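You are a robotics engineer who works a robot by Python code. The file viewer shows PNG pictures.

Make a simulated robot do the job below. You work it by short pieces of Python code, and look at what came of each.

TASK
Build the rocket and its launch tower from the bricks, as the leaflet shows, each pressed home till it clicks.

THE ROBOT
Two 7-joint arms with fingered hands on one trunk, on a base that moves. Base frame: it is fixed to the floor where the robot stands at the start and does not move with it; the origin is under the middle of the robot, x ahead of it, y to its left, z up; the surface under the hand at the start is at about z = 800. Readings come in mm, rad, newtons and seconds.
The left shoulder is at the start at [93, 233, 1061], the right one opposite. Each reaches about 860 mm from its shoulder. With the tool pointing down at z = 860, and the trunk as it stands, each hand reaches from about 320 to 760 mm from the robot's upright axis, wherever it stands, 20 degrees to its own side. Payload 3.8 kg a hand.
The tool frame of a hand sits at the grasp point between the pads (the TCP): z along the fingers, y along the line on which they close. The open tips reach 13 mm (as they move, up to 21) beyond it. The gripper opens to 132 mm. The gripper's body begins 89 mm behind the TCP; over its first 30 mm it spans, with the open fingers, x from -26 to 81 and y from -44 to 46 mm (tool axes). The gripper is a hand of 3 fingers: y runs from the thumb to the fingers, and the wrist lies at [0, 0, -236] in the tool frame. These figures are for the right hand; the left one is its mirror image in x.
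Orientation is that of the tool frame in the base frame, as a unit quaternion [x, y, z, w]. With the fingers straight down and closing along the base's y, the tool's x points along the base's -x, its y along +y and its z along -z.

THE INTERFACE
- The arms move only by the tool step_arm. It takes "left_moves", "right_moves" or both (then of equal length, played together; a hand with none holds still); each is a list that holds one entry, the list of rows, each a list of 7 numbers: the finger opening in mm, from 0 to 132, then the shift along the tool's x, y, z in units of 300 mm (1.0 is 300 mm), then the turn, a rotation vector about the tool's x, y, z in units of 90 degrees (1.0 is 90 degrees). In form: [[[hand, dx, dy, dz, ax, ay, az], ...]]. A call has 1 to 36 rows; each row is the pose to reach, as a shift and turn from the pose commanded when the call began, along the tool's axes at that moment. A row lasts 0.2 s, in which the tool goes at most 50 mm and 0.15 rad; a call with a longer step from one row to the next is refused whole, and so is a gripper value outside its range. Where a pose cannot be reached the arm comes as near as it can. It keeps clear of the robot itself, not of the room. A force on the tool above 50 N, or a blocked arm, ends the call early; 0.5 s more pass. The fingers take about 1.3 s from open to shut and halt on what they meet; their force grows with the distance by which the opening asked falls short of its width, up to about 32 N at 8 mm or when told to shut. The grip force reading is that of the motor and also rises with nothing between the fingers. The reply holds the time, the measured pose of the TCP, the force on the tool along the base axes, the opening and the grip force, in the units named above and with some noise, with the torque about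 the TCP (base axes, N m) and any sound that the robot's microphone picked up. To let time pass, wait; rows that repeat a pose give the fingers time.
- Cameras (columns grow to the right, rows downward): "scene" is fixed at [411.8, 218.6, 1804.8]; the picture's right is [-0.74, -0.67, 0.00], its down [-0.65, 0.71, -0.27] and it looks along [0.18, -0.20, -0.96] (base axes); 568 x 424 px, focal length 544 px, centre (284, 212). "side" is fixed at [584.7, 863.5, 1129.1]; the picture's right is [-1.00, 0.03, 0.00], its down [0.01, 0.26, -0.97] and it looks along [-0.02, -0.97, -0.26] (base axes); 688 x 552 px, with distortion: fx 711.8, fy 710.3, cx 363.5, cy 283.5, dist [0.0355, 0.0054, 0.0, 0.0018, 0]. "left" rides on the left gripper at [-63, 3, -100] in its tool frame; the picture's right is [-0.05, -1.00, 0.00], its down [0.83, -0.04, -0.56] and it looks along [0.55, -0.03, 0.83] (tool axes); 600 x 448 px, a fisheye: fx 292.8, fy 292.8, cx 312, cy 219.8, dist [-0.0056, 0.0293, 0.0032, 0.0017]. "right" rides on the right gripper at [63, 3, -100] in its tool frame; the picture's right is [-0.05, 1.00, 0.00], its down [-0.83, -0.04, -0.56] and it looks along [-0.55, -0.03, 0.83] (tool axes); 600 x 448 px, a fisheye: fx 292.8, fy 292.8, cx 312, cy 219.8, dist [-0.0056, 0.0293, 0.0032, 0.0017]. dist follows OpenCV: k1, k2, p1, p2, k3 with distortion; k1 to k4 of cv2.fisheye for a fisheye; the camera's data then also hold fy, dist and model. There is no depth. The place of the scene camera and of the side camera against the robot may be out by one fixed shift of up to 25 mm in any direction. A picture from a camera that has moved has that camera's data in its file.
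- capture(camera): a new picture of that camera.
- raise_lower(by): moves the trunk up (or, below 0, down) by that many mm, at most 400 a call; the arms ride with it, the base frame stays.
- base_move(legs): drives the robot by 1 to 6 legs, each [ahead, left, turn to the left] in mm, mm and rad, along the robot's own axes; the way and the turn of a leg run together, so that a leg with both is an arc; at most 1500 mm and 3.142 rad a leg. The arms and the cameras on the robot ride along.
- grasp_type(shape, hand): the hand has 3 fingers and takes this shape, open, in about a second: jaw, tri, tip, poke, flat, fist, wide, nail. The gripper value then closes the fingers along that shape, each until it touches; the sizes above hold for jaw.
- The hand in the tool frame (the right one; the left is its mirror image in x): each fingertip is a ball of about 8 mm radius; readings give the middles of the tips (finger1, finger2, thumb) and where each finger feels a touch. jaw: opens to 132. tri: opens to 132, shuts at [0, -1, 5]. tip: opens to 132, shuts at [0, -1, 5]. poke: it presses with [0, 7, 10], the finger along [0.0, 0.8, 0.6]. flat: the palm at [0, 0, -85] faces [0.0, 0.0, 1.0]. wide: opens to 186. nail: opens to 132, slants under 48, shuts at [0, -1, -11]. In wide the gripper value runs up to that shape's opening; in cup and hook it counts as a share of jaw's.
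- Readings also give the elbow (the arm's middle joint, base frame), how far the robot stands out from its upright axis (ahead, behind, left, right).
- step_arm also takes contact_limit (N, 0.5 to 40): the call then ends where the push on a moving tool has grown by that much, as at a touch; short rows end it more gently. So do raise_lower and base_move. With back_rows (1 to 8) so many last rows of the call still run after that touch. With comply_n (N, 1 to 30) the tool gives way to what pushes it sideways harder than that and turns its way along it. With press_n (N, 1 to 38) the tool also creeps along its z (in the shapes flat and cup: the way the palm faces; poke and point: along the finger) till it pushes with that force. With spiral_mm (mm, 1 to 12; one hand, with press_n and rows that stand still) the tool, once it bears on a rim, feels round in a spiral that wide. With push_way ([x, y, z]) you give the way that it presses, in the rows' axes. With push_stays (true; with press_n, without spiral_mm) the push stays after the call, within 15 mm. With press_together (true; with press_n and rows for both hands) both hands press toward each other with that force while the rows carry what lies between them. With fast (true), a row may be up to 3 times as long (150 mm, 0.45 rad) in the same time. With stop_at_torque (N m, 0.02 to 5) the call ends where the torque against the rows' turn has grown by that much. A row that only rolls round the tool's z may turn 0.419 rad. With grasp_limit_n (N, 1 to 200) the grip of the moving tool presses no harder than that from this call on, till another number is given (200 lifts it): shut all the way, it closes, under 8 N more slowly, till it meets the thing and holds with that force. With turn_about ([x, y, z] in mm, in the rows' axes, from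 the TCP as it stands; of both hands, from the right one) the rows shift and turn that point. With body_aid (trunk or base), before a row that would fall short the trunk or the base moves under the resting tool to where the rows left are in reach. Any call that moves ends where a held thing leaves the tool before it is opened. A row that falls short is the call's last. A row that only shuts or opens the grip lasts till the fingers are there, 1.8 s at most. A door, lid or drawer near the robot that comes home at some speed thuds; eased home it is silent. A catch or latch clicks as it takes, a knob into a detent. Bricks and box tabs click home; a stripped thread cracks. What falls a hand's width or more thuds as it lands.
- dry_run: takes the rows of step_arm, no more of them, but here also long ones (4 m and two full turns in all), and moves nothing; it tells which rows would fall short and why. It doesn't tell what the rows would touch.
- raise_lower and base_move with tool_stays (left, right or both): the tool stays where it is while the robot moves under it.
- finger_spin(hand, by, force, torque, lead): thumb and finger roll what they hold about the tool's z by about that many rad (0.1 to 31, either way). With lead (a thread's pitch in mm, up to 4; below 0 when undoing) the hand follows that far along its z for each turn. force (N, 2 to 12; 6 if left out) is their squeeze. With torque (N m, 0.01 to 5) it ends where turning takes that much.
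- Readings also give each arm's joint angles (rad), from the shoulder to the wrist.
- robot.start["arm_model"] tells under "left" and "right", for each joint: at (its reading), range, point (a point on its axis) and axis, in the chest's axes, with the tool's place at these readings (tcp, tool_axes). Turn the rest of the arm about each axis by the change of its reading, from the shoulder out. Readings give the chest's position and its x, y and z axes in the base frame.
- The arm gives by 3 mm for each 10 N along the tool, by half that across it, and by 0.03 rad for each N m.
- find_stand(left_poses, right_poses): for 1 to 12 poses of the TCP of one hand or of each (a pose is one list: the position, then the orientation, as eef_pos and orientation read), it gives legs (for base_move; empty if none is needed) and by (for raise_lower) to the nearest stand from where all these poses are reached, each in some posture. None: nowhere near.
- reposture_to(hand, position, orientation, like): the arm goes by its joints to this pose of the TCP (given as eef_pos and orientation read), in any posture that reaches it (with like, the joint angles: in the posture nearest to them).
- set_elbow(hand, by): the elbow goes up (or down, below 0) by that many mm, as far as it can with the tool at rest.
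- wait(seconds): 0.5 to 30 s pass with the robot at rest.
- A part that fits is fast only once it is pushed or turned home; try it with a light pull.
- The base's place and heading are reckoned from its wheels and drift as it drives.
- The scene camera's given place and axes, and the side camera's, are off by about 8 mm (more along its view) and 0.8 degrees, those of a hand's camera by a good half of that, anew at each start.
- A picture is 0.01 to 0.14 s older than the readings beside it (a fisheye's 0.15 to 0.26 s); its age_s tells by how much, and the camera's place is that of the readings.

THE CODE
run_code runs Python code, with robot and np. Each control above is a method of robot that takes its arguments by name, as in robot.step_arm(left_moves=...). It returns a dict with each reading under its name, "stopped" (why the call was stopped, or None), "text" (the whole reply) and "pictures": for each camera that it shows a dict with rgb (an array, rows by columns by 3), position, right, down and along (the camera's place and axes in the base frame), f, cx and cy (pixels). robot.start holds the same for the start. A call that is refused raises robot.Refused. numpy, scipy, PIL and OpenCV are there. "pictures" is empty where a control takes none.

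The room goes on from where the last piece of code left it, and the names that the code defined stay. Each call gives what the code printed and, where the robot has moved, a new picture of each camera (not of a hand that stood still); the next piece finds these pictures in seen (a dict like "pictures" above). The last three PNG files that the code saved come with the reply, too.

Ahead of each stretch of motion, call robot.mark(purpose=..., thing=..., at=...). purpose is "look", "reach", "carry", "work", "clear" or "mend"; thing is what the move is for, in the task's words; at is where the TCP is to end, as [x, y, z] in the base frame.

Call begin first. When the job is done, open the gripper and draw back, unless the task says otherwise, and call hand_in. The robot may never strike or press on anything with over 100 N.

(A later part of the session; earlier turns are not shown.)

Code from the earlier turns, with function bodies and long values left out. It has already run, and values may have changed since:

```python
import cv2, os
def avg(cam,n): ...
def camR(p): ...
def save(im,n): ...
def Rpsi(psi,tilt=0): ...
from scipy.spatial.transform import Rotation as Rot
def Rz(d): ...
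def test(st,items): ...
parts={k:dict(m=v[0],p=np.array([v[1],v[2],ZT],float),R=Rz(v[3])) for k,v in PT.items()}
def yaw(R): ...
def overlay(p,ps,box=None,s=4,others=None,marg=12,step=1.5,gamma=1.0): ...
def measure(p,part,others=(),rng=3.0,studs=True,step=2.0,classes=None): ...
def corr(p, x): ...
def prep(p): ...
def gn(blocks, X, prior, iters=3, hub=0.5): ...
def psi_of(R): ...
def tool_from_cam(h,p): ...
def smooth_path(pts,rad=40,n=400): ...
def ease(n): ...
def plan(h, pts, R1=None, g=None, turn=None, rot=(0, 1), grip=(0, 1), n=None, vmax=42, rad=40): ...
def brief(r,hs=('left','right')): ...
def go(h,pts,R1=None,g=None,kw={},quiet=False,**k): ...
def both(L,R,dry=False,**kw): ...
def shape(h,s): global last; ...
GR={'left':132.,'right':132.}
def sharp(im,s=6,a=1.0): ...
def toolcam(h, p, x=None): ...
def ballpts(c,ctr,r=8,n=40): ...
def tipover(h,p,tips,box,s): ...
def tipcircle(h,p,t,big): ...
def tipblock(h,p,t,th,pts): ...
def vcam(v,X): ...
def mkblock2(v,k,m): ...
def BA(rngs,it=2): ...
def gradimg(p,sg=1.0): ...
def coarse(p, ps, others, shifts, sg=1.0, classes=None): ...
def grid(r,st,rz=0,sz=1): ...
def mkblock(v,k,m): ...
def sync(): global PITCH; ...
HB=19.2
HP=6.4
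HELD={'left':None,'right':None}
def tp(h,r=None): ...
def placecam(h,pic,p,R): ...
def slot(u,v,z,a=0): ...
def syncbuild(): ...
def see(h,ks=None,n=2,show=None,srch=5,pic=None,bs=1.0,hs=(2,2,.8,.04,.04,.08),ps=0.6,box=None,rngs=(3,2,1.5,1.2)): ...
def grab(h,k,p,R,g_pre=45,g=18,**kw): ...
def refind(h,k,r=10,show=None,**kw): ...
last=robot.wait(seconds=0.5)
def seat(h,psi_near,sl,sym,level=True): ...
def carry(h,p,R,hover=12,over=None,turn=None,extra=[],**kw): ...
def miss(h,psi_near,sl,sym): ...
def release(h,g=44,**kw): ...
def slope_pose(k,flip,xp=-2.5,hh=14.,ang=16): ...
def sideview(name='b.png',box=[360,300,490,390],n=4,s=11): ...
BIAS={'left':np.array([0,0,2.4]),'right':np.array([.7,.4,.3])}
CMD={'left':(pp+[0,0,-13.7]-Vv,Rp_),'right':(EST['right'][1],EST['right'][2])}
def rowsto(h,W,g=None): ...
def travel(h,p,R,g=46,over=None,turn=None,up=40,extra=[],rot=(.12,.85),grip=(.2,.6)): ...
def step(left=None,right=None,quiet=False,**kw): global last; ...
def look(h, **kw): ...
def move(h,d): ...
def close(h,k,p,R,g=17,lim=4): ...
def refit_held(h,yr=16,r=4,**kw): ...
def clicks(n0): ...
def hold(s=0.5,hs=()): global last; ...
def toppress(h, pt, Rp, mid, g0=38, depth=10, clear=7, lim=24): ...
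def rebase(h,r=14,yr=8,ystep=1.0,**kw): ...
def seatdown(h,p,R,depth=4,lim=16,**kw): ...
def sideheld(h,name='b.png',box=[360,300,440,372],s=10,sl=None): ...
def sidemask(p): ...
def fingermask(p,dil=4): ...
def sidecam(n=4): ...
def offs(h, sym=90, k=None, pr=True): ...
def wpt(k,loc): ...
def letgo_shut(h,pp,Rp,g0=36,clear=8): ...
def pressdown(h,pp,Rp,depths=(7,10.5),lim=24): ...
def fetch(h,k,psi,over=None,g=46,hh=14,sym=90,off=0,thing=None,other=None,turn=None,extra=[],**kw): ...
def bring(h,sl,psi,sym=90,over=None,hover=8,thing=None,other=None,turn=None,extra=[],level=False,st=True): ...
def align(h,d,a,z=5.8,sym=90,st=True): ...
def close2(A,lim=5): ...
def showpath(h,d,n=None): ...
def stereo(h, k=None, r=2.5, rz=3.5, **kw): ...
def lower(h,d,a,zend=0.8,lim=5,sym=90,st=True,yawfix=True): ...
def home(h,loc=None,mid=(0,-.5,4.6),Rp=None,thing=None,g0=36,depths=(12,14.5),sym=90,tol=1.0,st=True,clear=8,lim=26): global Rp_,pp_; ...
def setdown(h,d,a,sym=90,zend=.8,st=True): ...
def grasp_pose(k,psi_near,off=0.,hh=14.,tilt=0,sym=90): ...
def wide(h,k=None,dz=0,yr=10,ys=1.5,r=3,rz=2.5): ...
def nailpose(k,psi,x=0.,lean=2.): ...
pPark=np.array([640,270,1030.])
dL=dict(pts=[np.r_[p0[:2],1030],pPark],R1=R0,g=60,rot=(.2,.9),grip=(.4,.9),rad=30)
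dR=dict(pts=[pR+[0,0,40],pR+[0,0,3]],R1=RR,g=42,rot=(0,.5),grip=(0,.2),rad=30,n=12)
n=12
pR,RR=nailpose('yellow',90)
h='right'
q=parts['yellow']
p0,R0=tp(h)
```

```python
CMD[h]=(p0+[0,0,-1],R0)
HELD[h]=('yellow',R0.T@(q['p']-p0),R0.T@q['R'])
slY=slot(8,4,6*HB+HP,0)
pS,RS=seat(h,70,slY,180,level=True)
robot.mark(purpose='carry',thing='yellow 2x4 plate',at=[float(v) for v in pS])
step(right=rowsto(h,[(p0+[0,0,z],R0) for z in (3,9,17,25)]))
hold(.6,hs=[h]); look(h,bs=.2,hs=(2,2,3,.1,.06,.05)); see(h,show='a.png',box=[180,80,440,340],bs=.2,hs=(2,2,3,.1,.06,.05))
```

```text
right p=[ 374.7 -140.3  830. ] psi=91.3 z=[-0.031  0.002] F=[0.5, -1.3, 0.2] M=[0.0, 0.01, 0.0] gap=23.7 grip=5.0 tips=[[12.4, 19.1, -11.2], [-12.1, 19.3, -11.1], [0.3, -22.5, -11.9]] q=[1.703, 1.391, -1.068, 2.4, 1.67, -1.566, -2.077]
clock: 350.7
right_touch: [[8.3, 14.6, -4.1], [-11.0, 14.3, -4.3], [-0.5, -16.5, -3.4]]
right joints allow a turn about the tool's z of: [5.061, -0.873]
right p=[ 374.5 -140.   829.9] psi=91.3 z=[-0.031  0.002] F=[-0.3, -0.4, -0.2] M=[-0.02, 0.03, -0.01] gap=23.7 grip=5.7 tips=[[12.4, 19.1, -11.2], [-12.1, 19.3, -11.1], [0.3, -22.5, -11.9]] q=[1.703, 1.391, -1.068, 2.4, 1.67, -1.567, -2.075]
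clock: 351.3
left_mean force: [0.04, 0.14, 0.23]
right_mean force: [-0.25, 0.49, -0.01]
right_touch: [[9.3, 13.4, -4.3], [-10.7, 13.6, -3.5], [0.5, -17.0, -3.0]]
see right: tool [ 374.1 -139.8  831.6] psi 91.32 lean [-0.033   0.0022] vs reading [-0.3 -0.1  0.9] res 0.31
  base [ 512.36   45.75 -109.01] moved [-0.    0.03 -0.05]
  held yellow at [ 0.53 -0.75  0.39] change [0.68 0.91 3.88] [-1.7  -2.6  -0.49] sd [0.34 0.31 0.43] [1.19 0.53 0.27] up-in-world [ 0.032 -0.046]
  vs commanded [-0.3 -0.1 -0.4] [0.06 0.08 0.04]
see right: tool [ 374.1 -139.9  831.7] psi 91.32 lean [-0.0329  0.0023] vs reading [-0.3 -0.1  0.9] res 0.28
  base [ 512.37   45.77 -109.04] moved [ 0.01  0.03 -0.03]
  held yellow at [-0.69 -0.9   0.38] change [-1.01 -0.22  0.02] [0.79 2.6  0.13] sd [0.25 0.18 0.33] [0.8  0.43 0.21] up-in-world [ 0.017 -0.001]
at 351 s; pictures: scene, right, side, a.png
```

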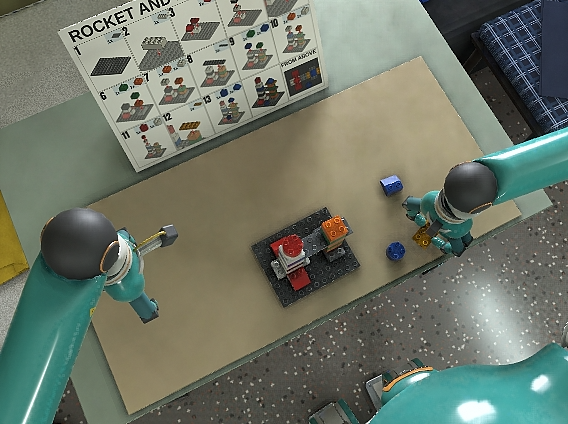

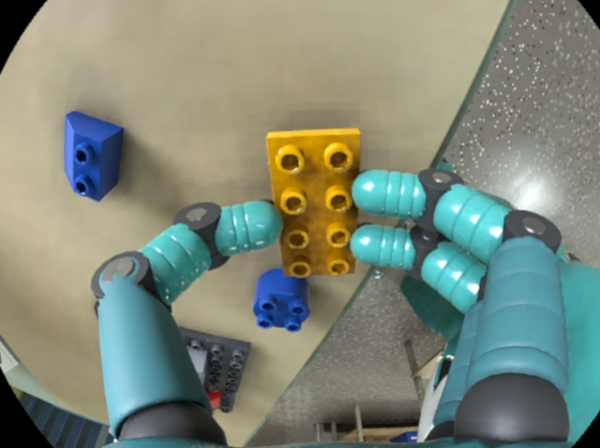

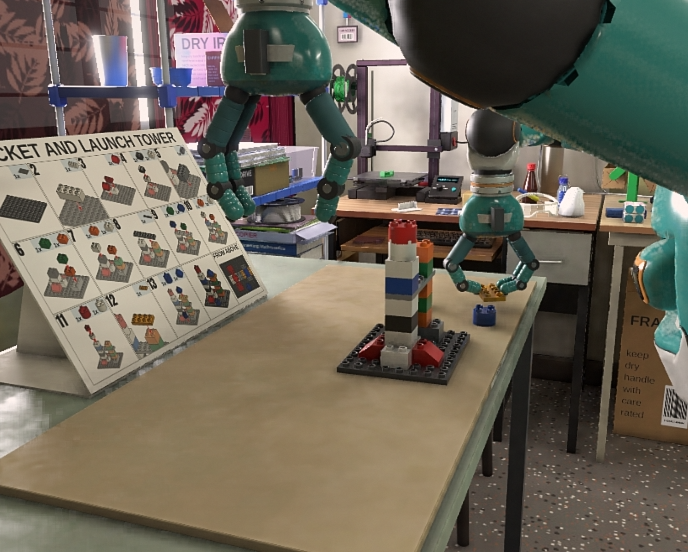

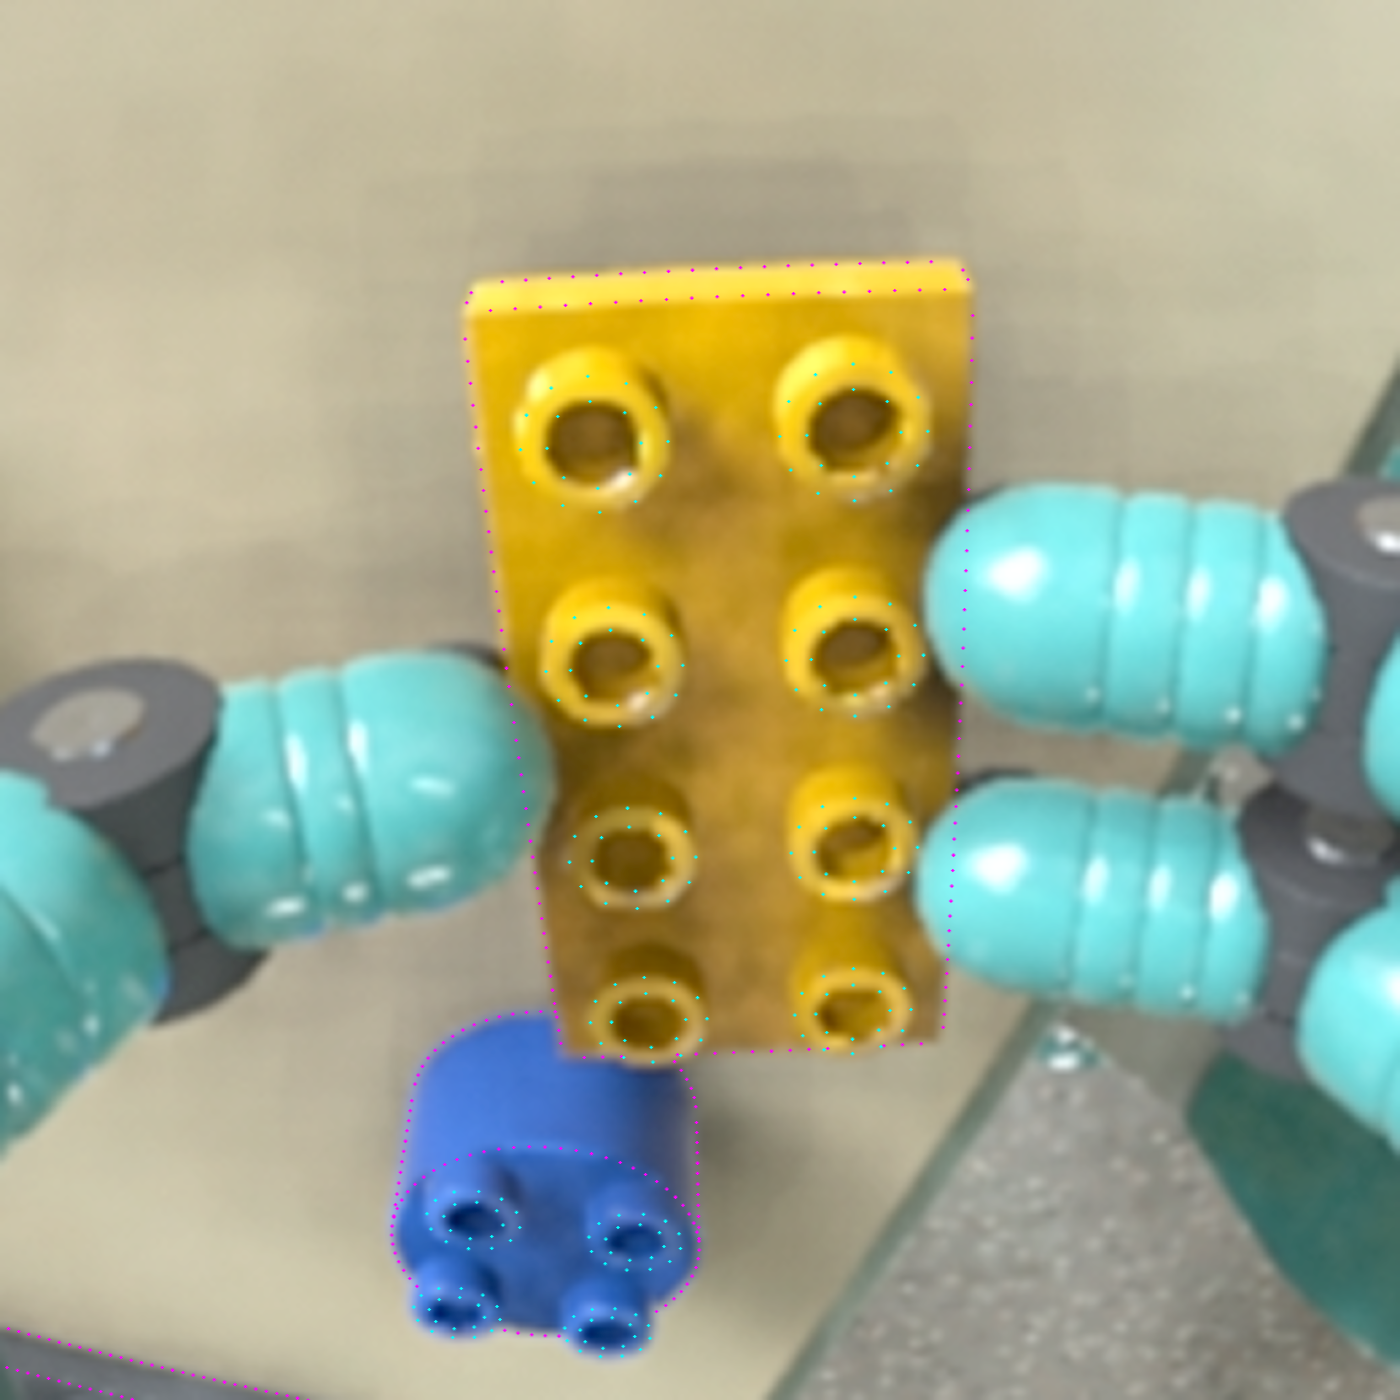

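```python
see(h,bs=.2,hs=(2,2,3,.1,.06,.05)); h1=HELD[h]
hold(1.0,hs=[h]); see(h,bs=.2,hs=(2,2,3,.1,.06,.05))
dz=HELD[h][1]-h1[1]; print('creep',dz,np.degrees(Rot.from_matrix(HELD[h][2]@h1[2].T).as_rotvec()))
if abs(dz[2])<.25:
    p,R=seat(h,70,slY,180,level=False); p0,R0=CMD[h]
    dP=dict(pts=[np.r_[p0[:2],978],np.r_[p[:2],978],p+[0,0,10]],R1=R,g=None,rot=(.1,.8),rad=50,vmax=32)
    rows=plan(h,**dP); t=robot.dry_run(right_moves=[rows])['text']; print(len(rows),t)
    if 'every row' in t:
        step(right=rows); hold(.6); look(h,hs=(2,2,3,.06,.06,.05)); stereo(h); d,a=offs(h,180)
```

```text
see right: tool [ 374.1 -139.9  831.7] psi 91.32 lean [-0.0329  0.0023] vs reading [-0.3 -0.2  1. ] res 0.28
  base [ 512.38   45.79 -109.05] moved [ 0.01  0.02 -0.01]
  held yellow at [-0.73 -0.89  0.44] change [-0.05  0.02  0.06] [-0.07  0.01 -0.01] sd [0.25 0.18 0.33] [0.8  0.42 0.2 ] up-in-world [ 0.018 -0.001]
right p=[ 374.5 -140.   829.8] psi=91.3 z=[-0.031  0.002] F=[-0.2, 0.5, 0.1] M=[0.0, -0.01, 0.05] gap=21.5 grip=5.1 tips=[[12.1, 18.0, -10.5], [-12.1, 17.7, -9.8], [0.1, -22.4, -12.3]] q=[1.703, 1.391, -1.068, 2.4, 1.67, -1.566, -2.075]
clock: 352.3
left_mean force: [-0.07, 0.17, -0.02]
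right_mean force: [-0.41, 0.04, -0.37]
right_touch: [[8.5, 15.4, -3.2], [-10.3, 13.0, -5.4], [1.0, -16.2, -3.7]]
see right: tool [ 374.  -139.9  831.6] psi 91.31 lean [-0.033   0.0023] vs reading [-0.3 -0.2  1. ] res 0.29
  base [ 512.39   45.8  -109.04] moved [0.01 0.01 0.  ]
  held yellow at [-0.66 -0.58  1.19] change [0.07 0.02 0.8 ] [ 3.63 -0.07 -0.07] sd [0.25 0.2  0.34] [0.88 0.44 0.22] up-in-world [-0.045 -0.004]
creep [0.07289908 0.31211753 0.74744257] [ 3.6331963  -0.07265313 -0.06598468]
at 352 s; pictures: scene, side
```

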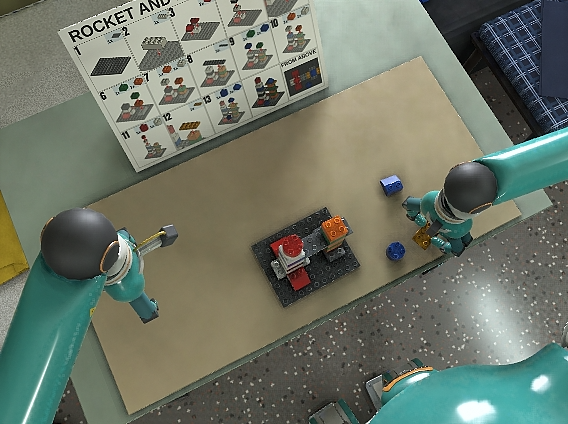

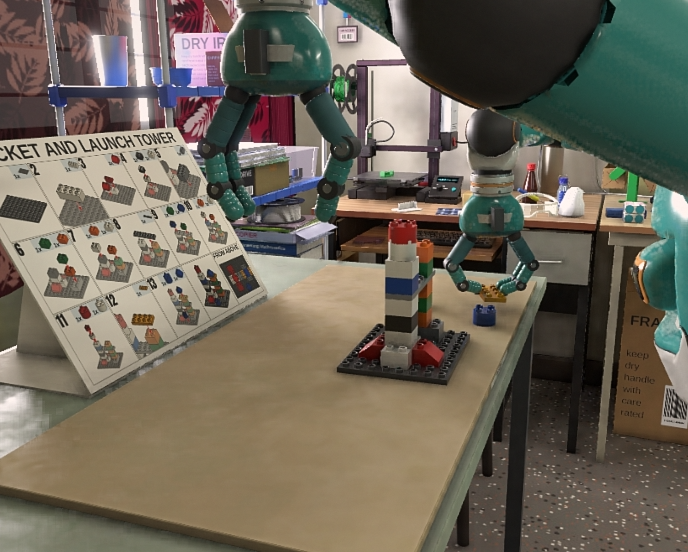

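```python
see(h,bs=.2,hs=(2,2,3,.1,.06,.05),show='a.png',box=[220,130,420,290]); h1=HELD[h]
for i in range(2):
    hold(1.0,hs=[h]); see(h,bs=.2,hs=(2,2,3,.1,.06,.05),show='b.png',box=[220,130,420,290])
    print('creep',np.round(HELD[h][1]-h1[1],2),np.round(np.degrees(Rot.from_matrix(HELD[h][2]@h1[2].T).as_rotvec()),2)); h1=HELD[h]
    if last['right_finger_gap']<19: break
sp=avg('side',5); im=cv2.resize(sp['rgb'][265:320,450:535],None,fx=14,fy=14,interpolation=cv2.INTER_CUBIC); save(im,'c.png')
```

```text
see right: tool [ 374.1 -139.9  831.6] psi 91.31 lean [-0.033   0.0024] vs reading [-0.3 -0.2  1. ] res 0.29
  base [ 512.4    45.81 -109.04] moved [0.01 0.01 0.  ]
  held yellow at [-0.63 -0.59  1.17] change [ 0.03 -0.02 -0.02] [ 0.14 -0.01  0.02] sd [0.25 0.19 0.34] [0.87 0.44 0.23] up-in-world [-0.047 -0.004]
right p=[ 374.5 -140.   829.8] psi=91.3 z=[-0.031  0.002] F=[0.1, -0.4, -0.7] M=[0.02, -0.01, 0.0] gap=2.3 grip=0.1 tips=[[11.8, 7.2, -10.9], [-11.8, 7.2, -11.2], [0.3, -10.9, -11.5]] q=[1.703, 1.391, -1.068, 2.4, 1.67, -1.566, -2.075]
clock: 353.3
left_mean force: [0.01, -0.23, -0.04]
right_mean force: [0.18, 0.03, 0.28]
see right: tool [ 374.2 -139.5  831.3] psi 91.33 lean [-0.0336  0.0024] vs reading [-0.2  0.2  0.6] res 0.36
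  base [ 512.42   45.76 -109.01] moved [ 0.02 -0.05  0.04]
  held yellow at [1.15 2.69 1.58] change [1.86 3.01 0.43] [3.95 1.16 0.17] sd [0.5  0.56 0.93] [2.36 1.13 0.83] up-in-world [-0.116  0.015]
creep [1.78 3.28 0.41] [3.95 1.16 0.17]
at 353 s; pictures: scene, right, side, a.png, b.png, c.png
```

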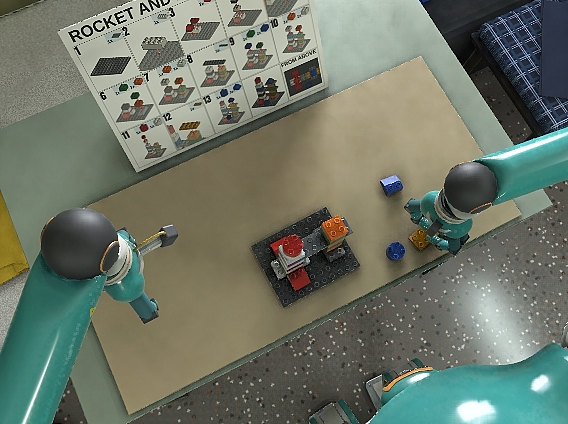

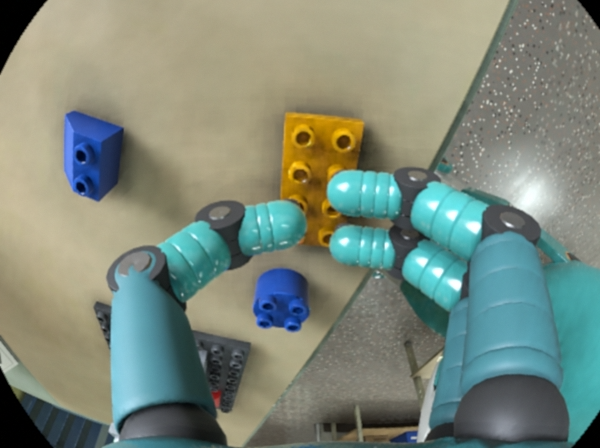

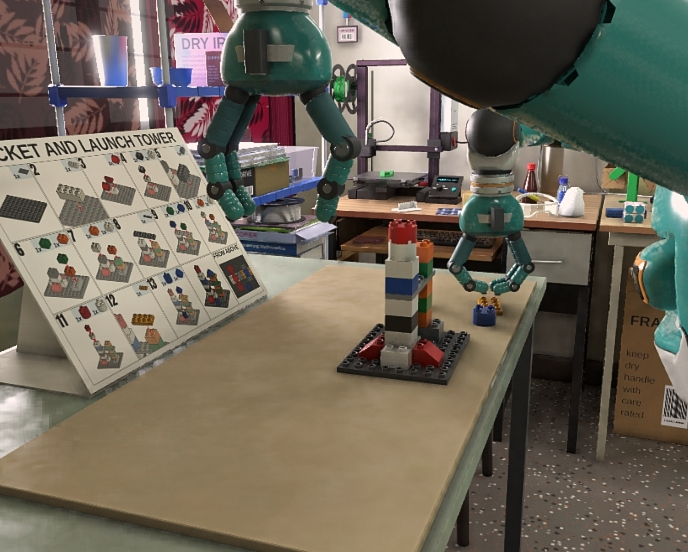

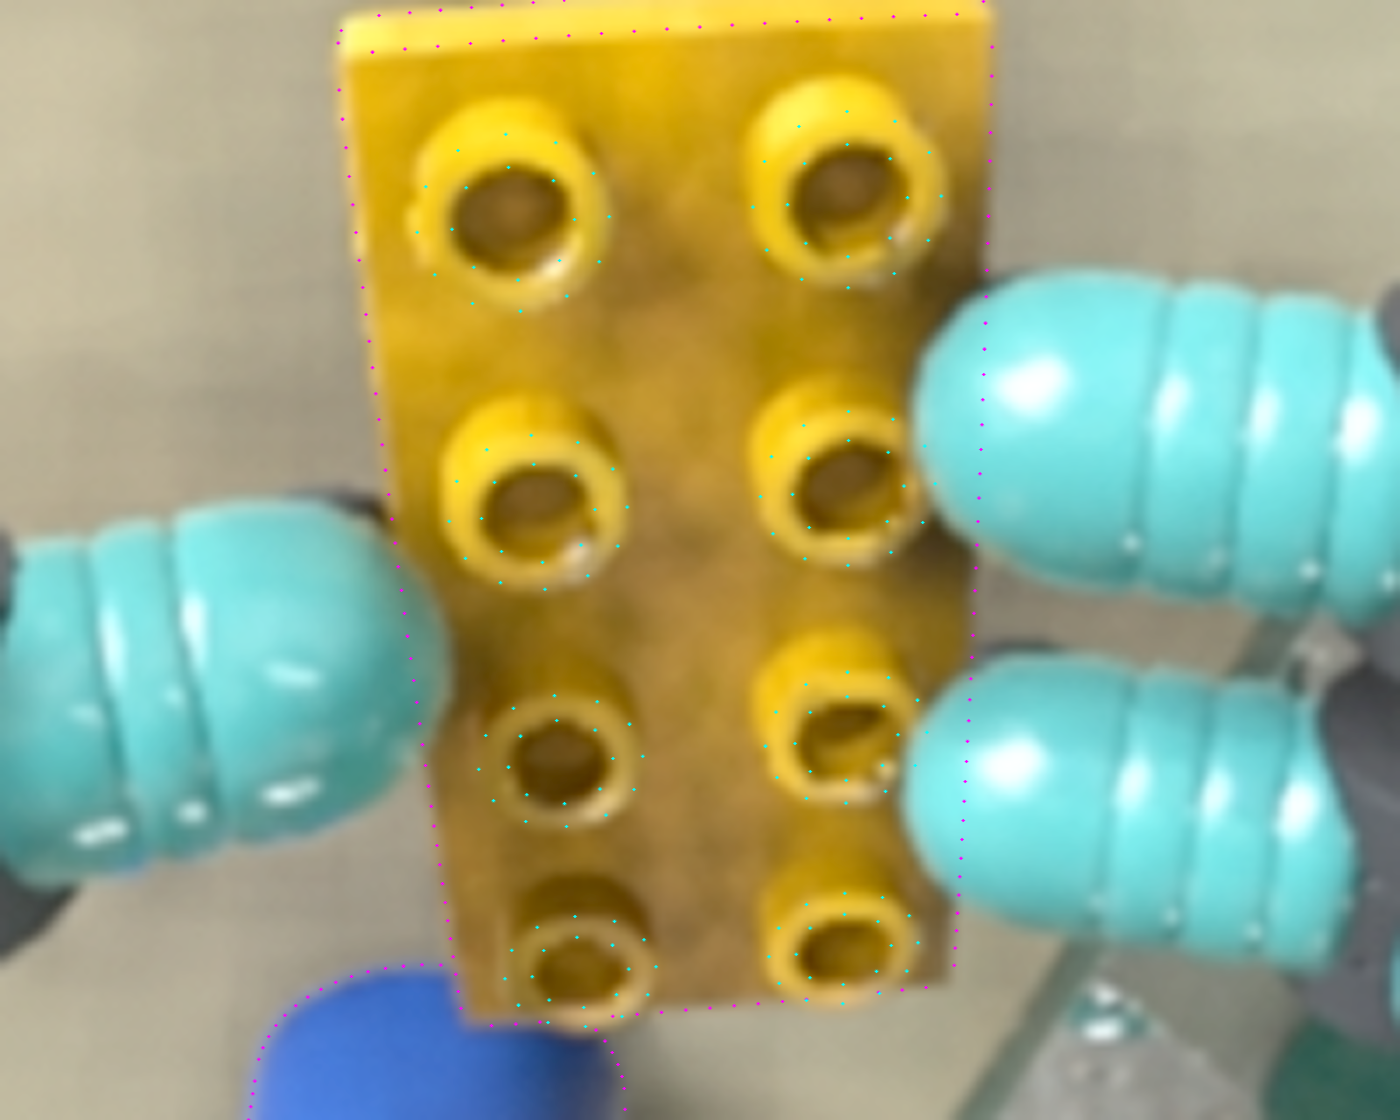

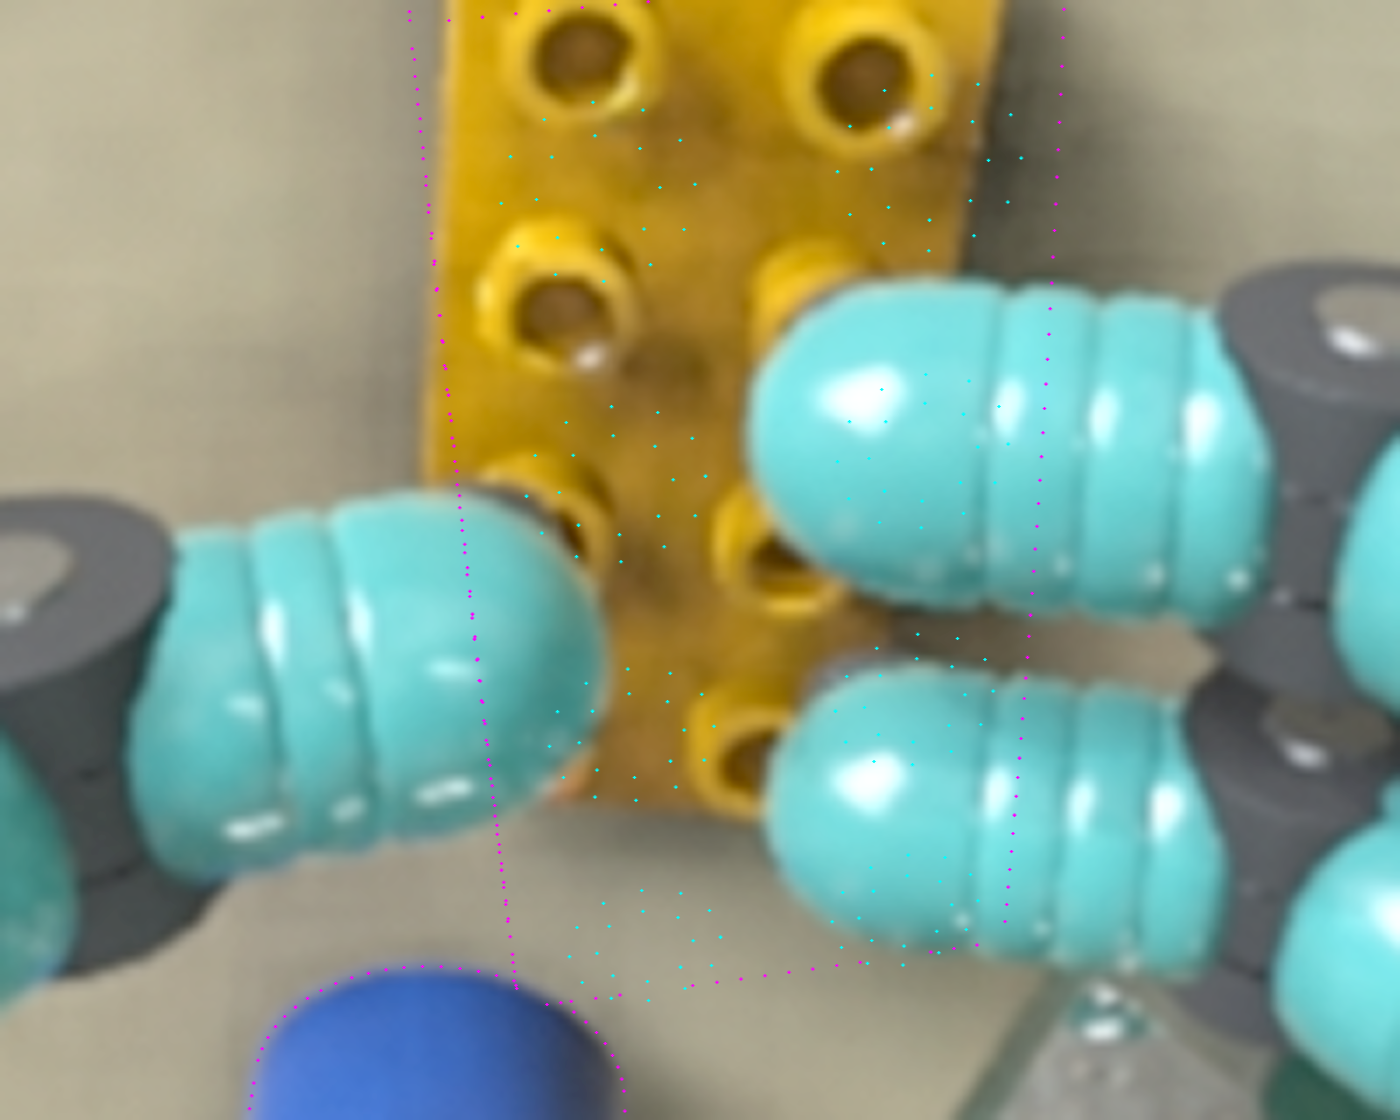

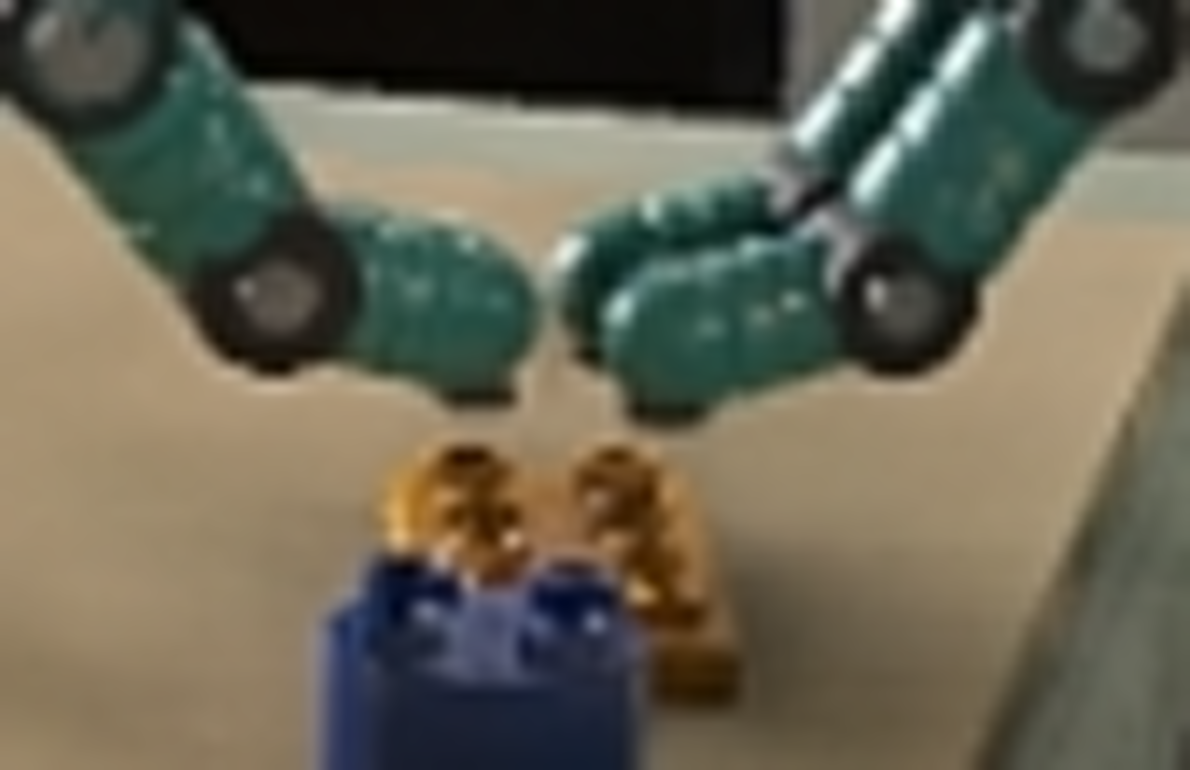

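```python
import inspect
import dis
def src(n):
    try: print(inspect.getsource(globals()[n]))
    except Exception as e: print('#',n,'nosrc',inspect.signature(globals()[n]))
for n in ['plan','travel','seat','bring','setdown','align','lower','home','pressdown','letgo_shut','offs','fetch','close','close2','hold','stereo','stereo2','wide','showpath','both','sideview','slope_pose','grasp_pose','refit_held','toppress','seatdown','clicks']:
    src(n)
print(CMD,GR,HELD,BIAS)
print({k:(np.round(v['p'],1),round(yaw(v['R']),1)) for k,v in parts.items()})
print(parts['yellow'].keys())
```

```text
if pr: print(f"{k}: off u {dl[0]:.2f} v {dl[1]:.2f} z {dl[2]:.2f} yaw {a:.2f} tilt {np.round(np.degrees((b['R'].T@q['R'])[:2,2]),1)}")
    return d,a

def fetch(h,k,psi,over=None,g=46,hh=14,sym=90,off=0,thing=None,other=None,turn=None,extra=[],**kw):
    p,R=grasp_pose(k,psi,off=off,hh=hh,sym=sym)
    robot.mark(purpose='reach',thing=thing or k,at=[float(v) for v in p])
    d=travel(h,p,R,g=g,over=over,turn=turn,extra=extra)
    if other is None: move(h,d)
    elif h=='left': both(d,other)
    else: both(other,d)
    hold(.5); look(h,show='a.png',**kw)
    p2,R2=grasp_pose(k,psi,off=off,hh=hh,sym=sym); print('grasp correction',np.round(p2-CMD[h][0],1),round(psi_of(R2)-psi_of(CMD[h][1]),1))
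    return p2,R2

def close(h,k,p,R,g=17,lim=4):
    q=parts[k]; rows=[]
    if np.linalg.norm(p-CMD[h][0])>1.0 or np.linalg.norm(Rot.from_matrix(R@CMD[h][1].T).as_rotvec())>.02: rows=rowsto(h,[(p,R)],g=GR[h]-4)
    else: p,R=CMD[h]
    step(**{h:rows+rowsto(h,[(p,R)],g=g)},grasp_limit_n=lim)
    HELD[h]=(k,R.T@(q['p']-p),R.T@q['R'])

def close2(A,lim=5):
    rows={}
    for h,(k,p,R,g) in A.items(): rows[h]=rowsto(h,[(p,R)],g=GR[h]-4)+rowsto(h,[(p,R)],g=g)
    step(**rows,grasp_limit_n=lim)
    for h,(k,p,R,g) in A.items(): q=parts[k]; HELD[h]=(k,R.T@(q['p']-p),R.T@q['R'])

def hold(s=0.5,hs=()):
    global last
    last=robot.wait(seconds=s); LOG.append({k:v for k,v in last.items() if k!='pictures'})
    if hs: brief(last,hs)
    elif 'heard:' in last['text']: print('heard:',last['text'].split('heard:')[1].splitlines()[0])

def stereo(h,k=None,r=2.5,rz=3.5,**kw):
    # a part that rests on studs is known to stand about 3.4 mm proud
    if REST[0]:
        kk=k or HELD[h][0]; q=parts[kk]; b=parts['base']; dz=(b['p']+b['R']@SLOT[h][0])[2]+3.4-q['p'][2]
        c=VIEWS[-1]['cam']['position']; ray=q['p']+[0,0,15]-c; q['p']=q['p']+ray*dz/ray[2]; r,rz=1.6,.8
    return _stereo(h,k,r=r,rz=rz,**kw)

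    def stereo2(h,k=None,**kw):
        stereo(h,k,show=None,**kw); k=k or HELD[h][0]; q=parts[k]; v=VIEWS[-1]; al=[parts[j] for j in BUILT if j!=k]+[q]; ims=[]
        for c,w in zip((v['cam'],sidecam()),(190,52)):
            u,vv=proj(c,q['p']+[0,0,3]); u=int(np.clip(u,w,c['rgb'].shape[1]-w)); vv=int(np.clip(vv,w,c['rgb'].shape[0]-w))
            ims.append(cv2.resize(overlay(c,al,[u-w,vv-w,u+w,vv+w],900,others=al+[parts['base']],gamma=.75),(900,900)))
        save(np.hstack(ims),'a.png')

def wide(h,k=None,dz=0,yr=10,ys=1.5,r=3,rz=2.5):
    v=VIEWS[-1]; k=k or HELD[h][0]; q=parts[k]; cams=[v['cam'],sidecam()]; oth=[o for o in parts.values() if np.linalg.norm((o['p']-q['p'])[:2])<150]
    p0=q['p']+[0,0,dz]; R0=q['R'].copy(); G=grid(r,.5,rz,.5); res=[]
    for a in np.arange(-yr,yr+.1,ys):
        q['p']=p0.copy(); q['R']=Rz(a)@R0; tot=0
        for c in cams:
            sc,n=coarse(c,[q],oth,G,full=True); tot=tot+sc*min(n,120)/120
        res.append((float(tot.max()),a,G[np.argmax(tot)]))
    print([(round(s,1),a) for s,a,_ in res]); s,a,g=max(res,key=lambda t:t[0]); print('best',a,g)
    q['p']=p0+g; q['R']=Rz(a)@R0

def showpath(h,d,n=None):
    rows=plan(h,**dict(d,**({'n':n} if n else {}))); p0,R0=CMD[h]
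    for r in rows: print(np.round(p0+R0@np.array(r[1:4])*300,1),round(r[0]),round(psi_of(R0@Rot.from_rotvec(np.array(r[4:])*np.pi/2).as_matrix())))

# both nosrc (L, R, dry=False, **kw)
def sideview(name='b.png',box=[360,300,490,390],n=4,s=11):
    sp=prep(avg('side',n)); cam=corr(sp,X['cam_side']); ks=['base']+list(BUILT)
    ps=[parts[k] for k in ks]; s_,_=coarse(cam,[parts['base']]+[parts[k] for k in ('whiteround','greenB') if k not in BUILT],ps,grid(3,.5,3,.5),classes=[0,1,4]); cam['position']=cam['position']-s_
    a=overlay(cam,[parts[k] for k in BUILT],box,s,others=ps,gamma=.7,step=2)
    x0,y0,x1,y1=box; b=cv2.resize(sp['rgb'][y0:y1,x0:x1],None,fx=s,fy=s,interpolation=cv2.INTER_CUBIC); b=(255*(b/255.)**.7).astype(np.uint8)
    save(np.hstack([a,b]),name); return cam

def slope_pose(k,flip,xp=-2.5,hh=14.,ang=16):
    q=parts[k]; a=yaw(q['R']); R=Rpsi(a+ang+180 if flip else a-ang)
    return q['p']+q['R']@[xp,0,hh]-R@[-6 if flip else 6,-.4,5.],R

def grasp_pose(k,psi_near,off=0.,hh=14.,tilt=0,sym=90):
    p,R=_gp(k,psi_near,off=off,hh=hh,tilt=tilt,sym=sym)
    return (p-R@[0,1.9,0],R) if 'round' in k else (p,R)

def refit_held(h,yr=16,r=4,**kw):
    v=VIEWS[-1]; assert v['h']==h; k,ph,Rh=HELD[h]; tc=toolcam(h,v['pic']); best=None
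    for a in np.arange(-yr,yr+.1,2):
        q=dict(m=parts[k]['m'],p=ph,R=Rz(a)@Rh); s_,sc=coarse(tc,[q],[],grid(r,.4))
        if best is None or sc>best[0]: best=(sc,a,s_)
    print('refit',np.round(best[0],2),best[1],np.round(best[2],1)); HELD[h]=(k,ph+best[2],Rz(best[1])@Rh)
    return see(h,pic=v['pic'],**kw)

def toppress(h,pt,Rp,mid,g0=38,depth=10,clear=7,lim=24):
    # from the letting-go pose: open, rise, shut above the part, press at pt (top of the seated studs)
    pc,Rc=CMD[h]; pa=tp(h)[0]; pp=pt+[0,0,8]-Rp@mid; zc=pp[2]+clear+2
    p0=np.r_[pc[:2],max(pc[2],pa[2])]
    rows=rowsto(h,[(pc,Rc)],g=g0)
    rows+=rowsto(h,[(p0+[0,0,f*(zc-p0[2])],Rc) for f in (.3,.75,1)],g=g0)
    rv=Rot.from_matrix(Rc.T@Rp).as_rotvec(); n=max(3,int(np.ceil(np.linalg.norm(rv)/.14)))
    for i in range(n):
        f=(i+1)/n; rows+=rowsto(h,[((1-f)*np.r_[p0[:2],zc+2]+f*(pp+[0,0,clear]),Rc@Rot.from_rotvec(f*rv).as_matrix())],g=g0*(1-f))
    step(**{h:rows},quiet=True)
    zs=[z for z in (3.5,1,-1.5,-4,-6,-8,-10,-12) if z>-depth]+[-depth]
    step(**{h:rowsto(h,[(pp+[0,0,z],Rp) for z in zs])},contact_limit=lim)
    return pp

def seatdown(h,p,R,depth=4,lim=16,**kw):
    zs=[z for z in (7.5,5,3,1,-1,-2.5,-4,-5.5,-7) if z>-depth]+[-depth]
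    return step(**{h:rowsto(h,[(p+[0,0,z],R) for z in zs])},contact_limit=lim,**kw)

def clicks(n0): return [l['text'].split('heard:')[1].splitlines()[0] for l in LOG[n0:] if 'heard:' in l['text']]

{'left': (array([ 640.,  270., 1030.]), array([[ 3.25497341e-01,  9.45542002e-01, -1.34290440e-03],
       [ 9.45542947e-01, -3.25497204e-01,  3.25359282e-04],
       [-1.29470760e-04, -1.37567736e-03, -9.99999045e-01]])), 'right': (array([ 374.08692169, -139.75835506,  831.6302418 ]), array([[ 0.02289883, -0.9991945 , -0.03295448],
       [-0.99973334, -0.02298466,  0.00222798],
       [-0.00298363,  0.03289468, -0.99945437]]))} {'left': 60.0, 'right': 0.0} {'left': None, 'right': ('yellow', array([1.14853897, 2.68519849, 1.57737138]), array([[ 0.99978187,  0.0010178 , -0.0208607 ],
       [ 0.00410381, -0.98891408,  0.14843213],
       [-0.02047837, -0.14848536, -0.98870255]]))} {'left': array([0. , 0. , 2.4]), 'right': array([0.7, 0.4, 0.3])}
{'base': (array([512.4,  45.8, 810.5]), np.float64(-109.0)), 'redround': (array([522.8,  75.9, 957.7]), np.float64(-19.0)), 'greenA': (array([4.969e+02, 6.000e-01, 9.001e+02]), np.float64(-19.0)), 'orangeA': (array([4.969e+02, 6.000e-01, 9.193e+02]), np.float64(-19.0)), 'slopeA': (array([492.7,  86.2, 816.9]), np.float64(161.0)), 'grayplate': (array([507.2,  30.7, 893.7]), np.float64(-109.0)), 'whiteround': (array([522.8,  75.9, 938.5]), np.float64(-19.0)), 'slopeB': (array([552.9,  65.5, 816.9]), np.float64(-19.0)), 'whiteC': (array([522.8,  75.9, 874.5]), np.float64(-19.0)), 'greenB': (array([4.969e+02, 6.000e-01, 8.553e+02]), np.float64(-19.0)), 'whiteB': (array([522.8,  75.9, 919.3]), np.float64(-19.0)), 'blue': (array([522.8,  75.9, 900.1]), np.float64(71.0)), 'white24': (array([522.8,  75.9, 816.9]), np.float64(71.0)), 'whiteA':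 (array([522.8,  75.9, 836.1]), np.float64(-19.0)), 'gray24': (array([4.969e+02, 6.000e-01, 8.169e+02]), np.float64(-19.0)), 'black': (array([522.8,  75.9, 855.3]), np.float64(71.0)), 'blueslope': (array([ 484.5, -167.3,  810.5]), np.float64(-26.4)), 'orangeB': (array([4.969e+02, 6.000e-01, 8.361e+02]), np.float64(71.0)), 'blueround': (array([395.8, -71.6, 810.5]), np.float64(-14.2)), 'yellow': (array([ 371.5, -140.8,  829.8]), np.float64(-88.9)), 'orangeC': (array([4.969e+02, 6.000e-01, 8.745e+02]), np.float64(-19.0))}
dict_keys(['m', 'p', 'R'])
at 353 s; pictures: none, as the robot has not moved
```

```python
HELD['right']=None
parts['yellow']['p']=np.array([374.,-140,810.5]); parts['yellow']['R']=Rz(-96)
import inspect
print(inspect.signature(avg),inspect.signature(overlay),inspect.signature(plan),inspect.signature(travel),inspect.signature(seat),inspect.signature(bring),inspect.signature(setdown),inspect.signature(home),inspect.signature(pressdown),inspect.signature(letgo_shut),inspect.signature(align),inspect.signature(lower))
pr=avg('right',3); ps_=avg('scene',3); pd=avg('side',3)
save(np.hstack([cv2.resize(pr['rgb'],None,fx=1.5,fy=1.5),cv2.resize(ps_['rgb'],(900,672))]),'a.png')
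save(cv2.resize(pd['rgb'],None,fx=2,fy=2),'b.png')
```

```text
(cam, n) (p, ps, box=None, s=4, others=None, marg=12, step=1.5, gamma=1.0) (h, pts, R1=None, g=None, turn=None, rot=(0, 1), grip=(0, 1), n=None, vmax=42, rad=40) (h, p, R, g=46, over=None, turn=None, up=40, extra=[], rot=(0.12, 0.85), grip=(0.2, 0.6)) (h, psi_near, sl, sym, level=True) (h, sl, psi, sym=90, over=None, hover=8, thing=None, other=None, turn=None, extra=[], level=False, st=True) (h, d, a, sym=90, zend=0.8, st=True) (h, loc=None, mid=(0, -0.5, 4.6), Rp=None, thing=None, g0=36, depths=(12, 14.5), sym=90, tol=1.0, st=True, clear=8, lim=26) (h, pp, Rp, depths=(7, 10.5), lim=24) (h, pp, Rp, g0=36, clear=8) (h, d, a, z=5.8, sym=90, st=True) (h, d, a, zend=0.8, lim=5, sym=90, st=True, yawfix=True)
at 353 s; pictures: a.png, b.png
```

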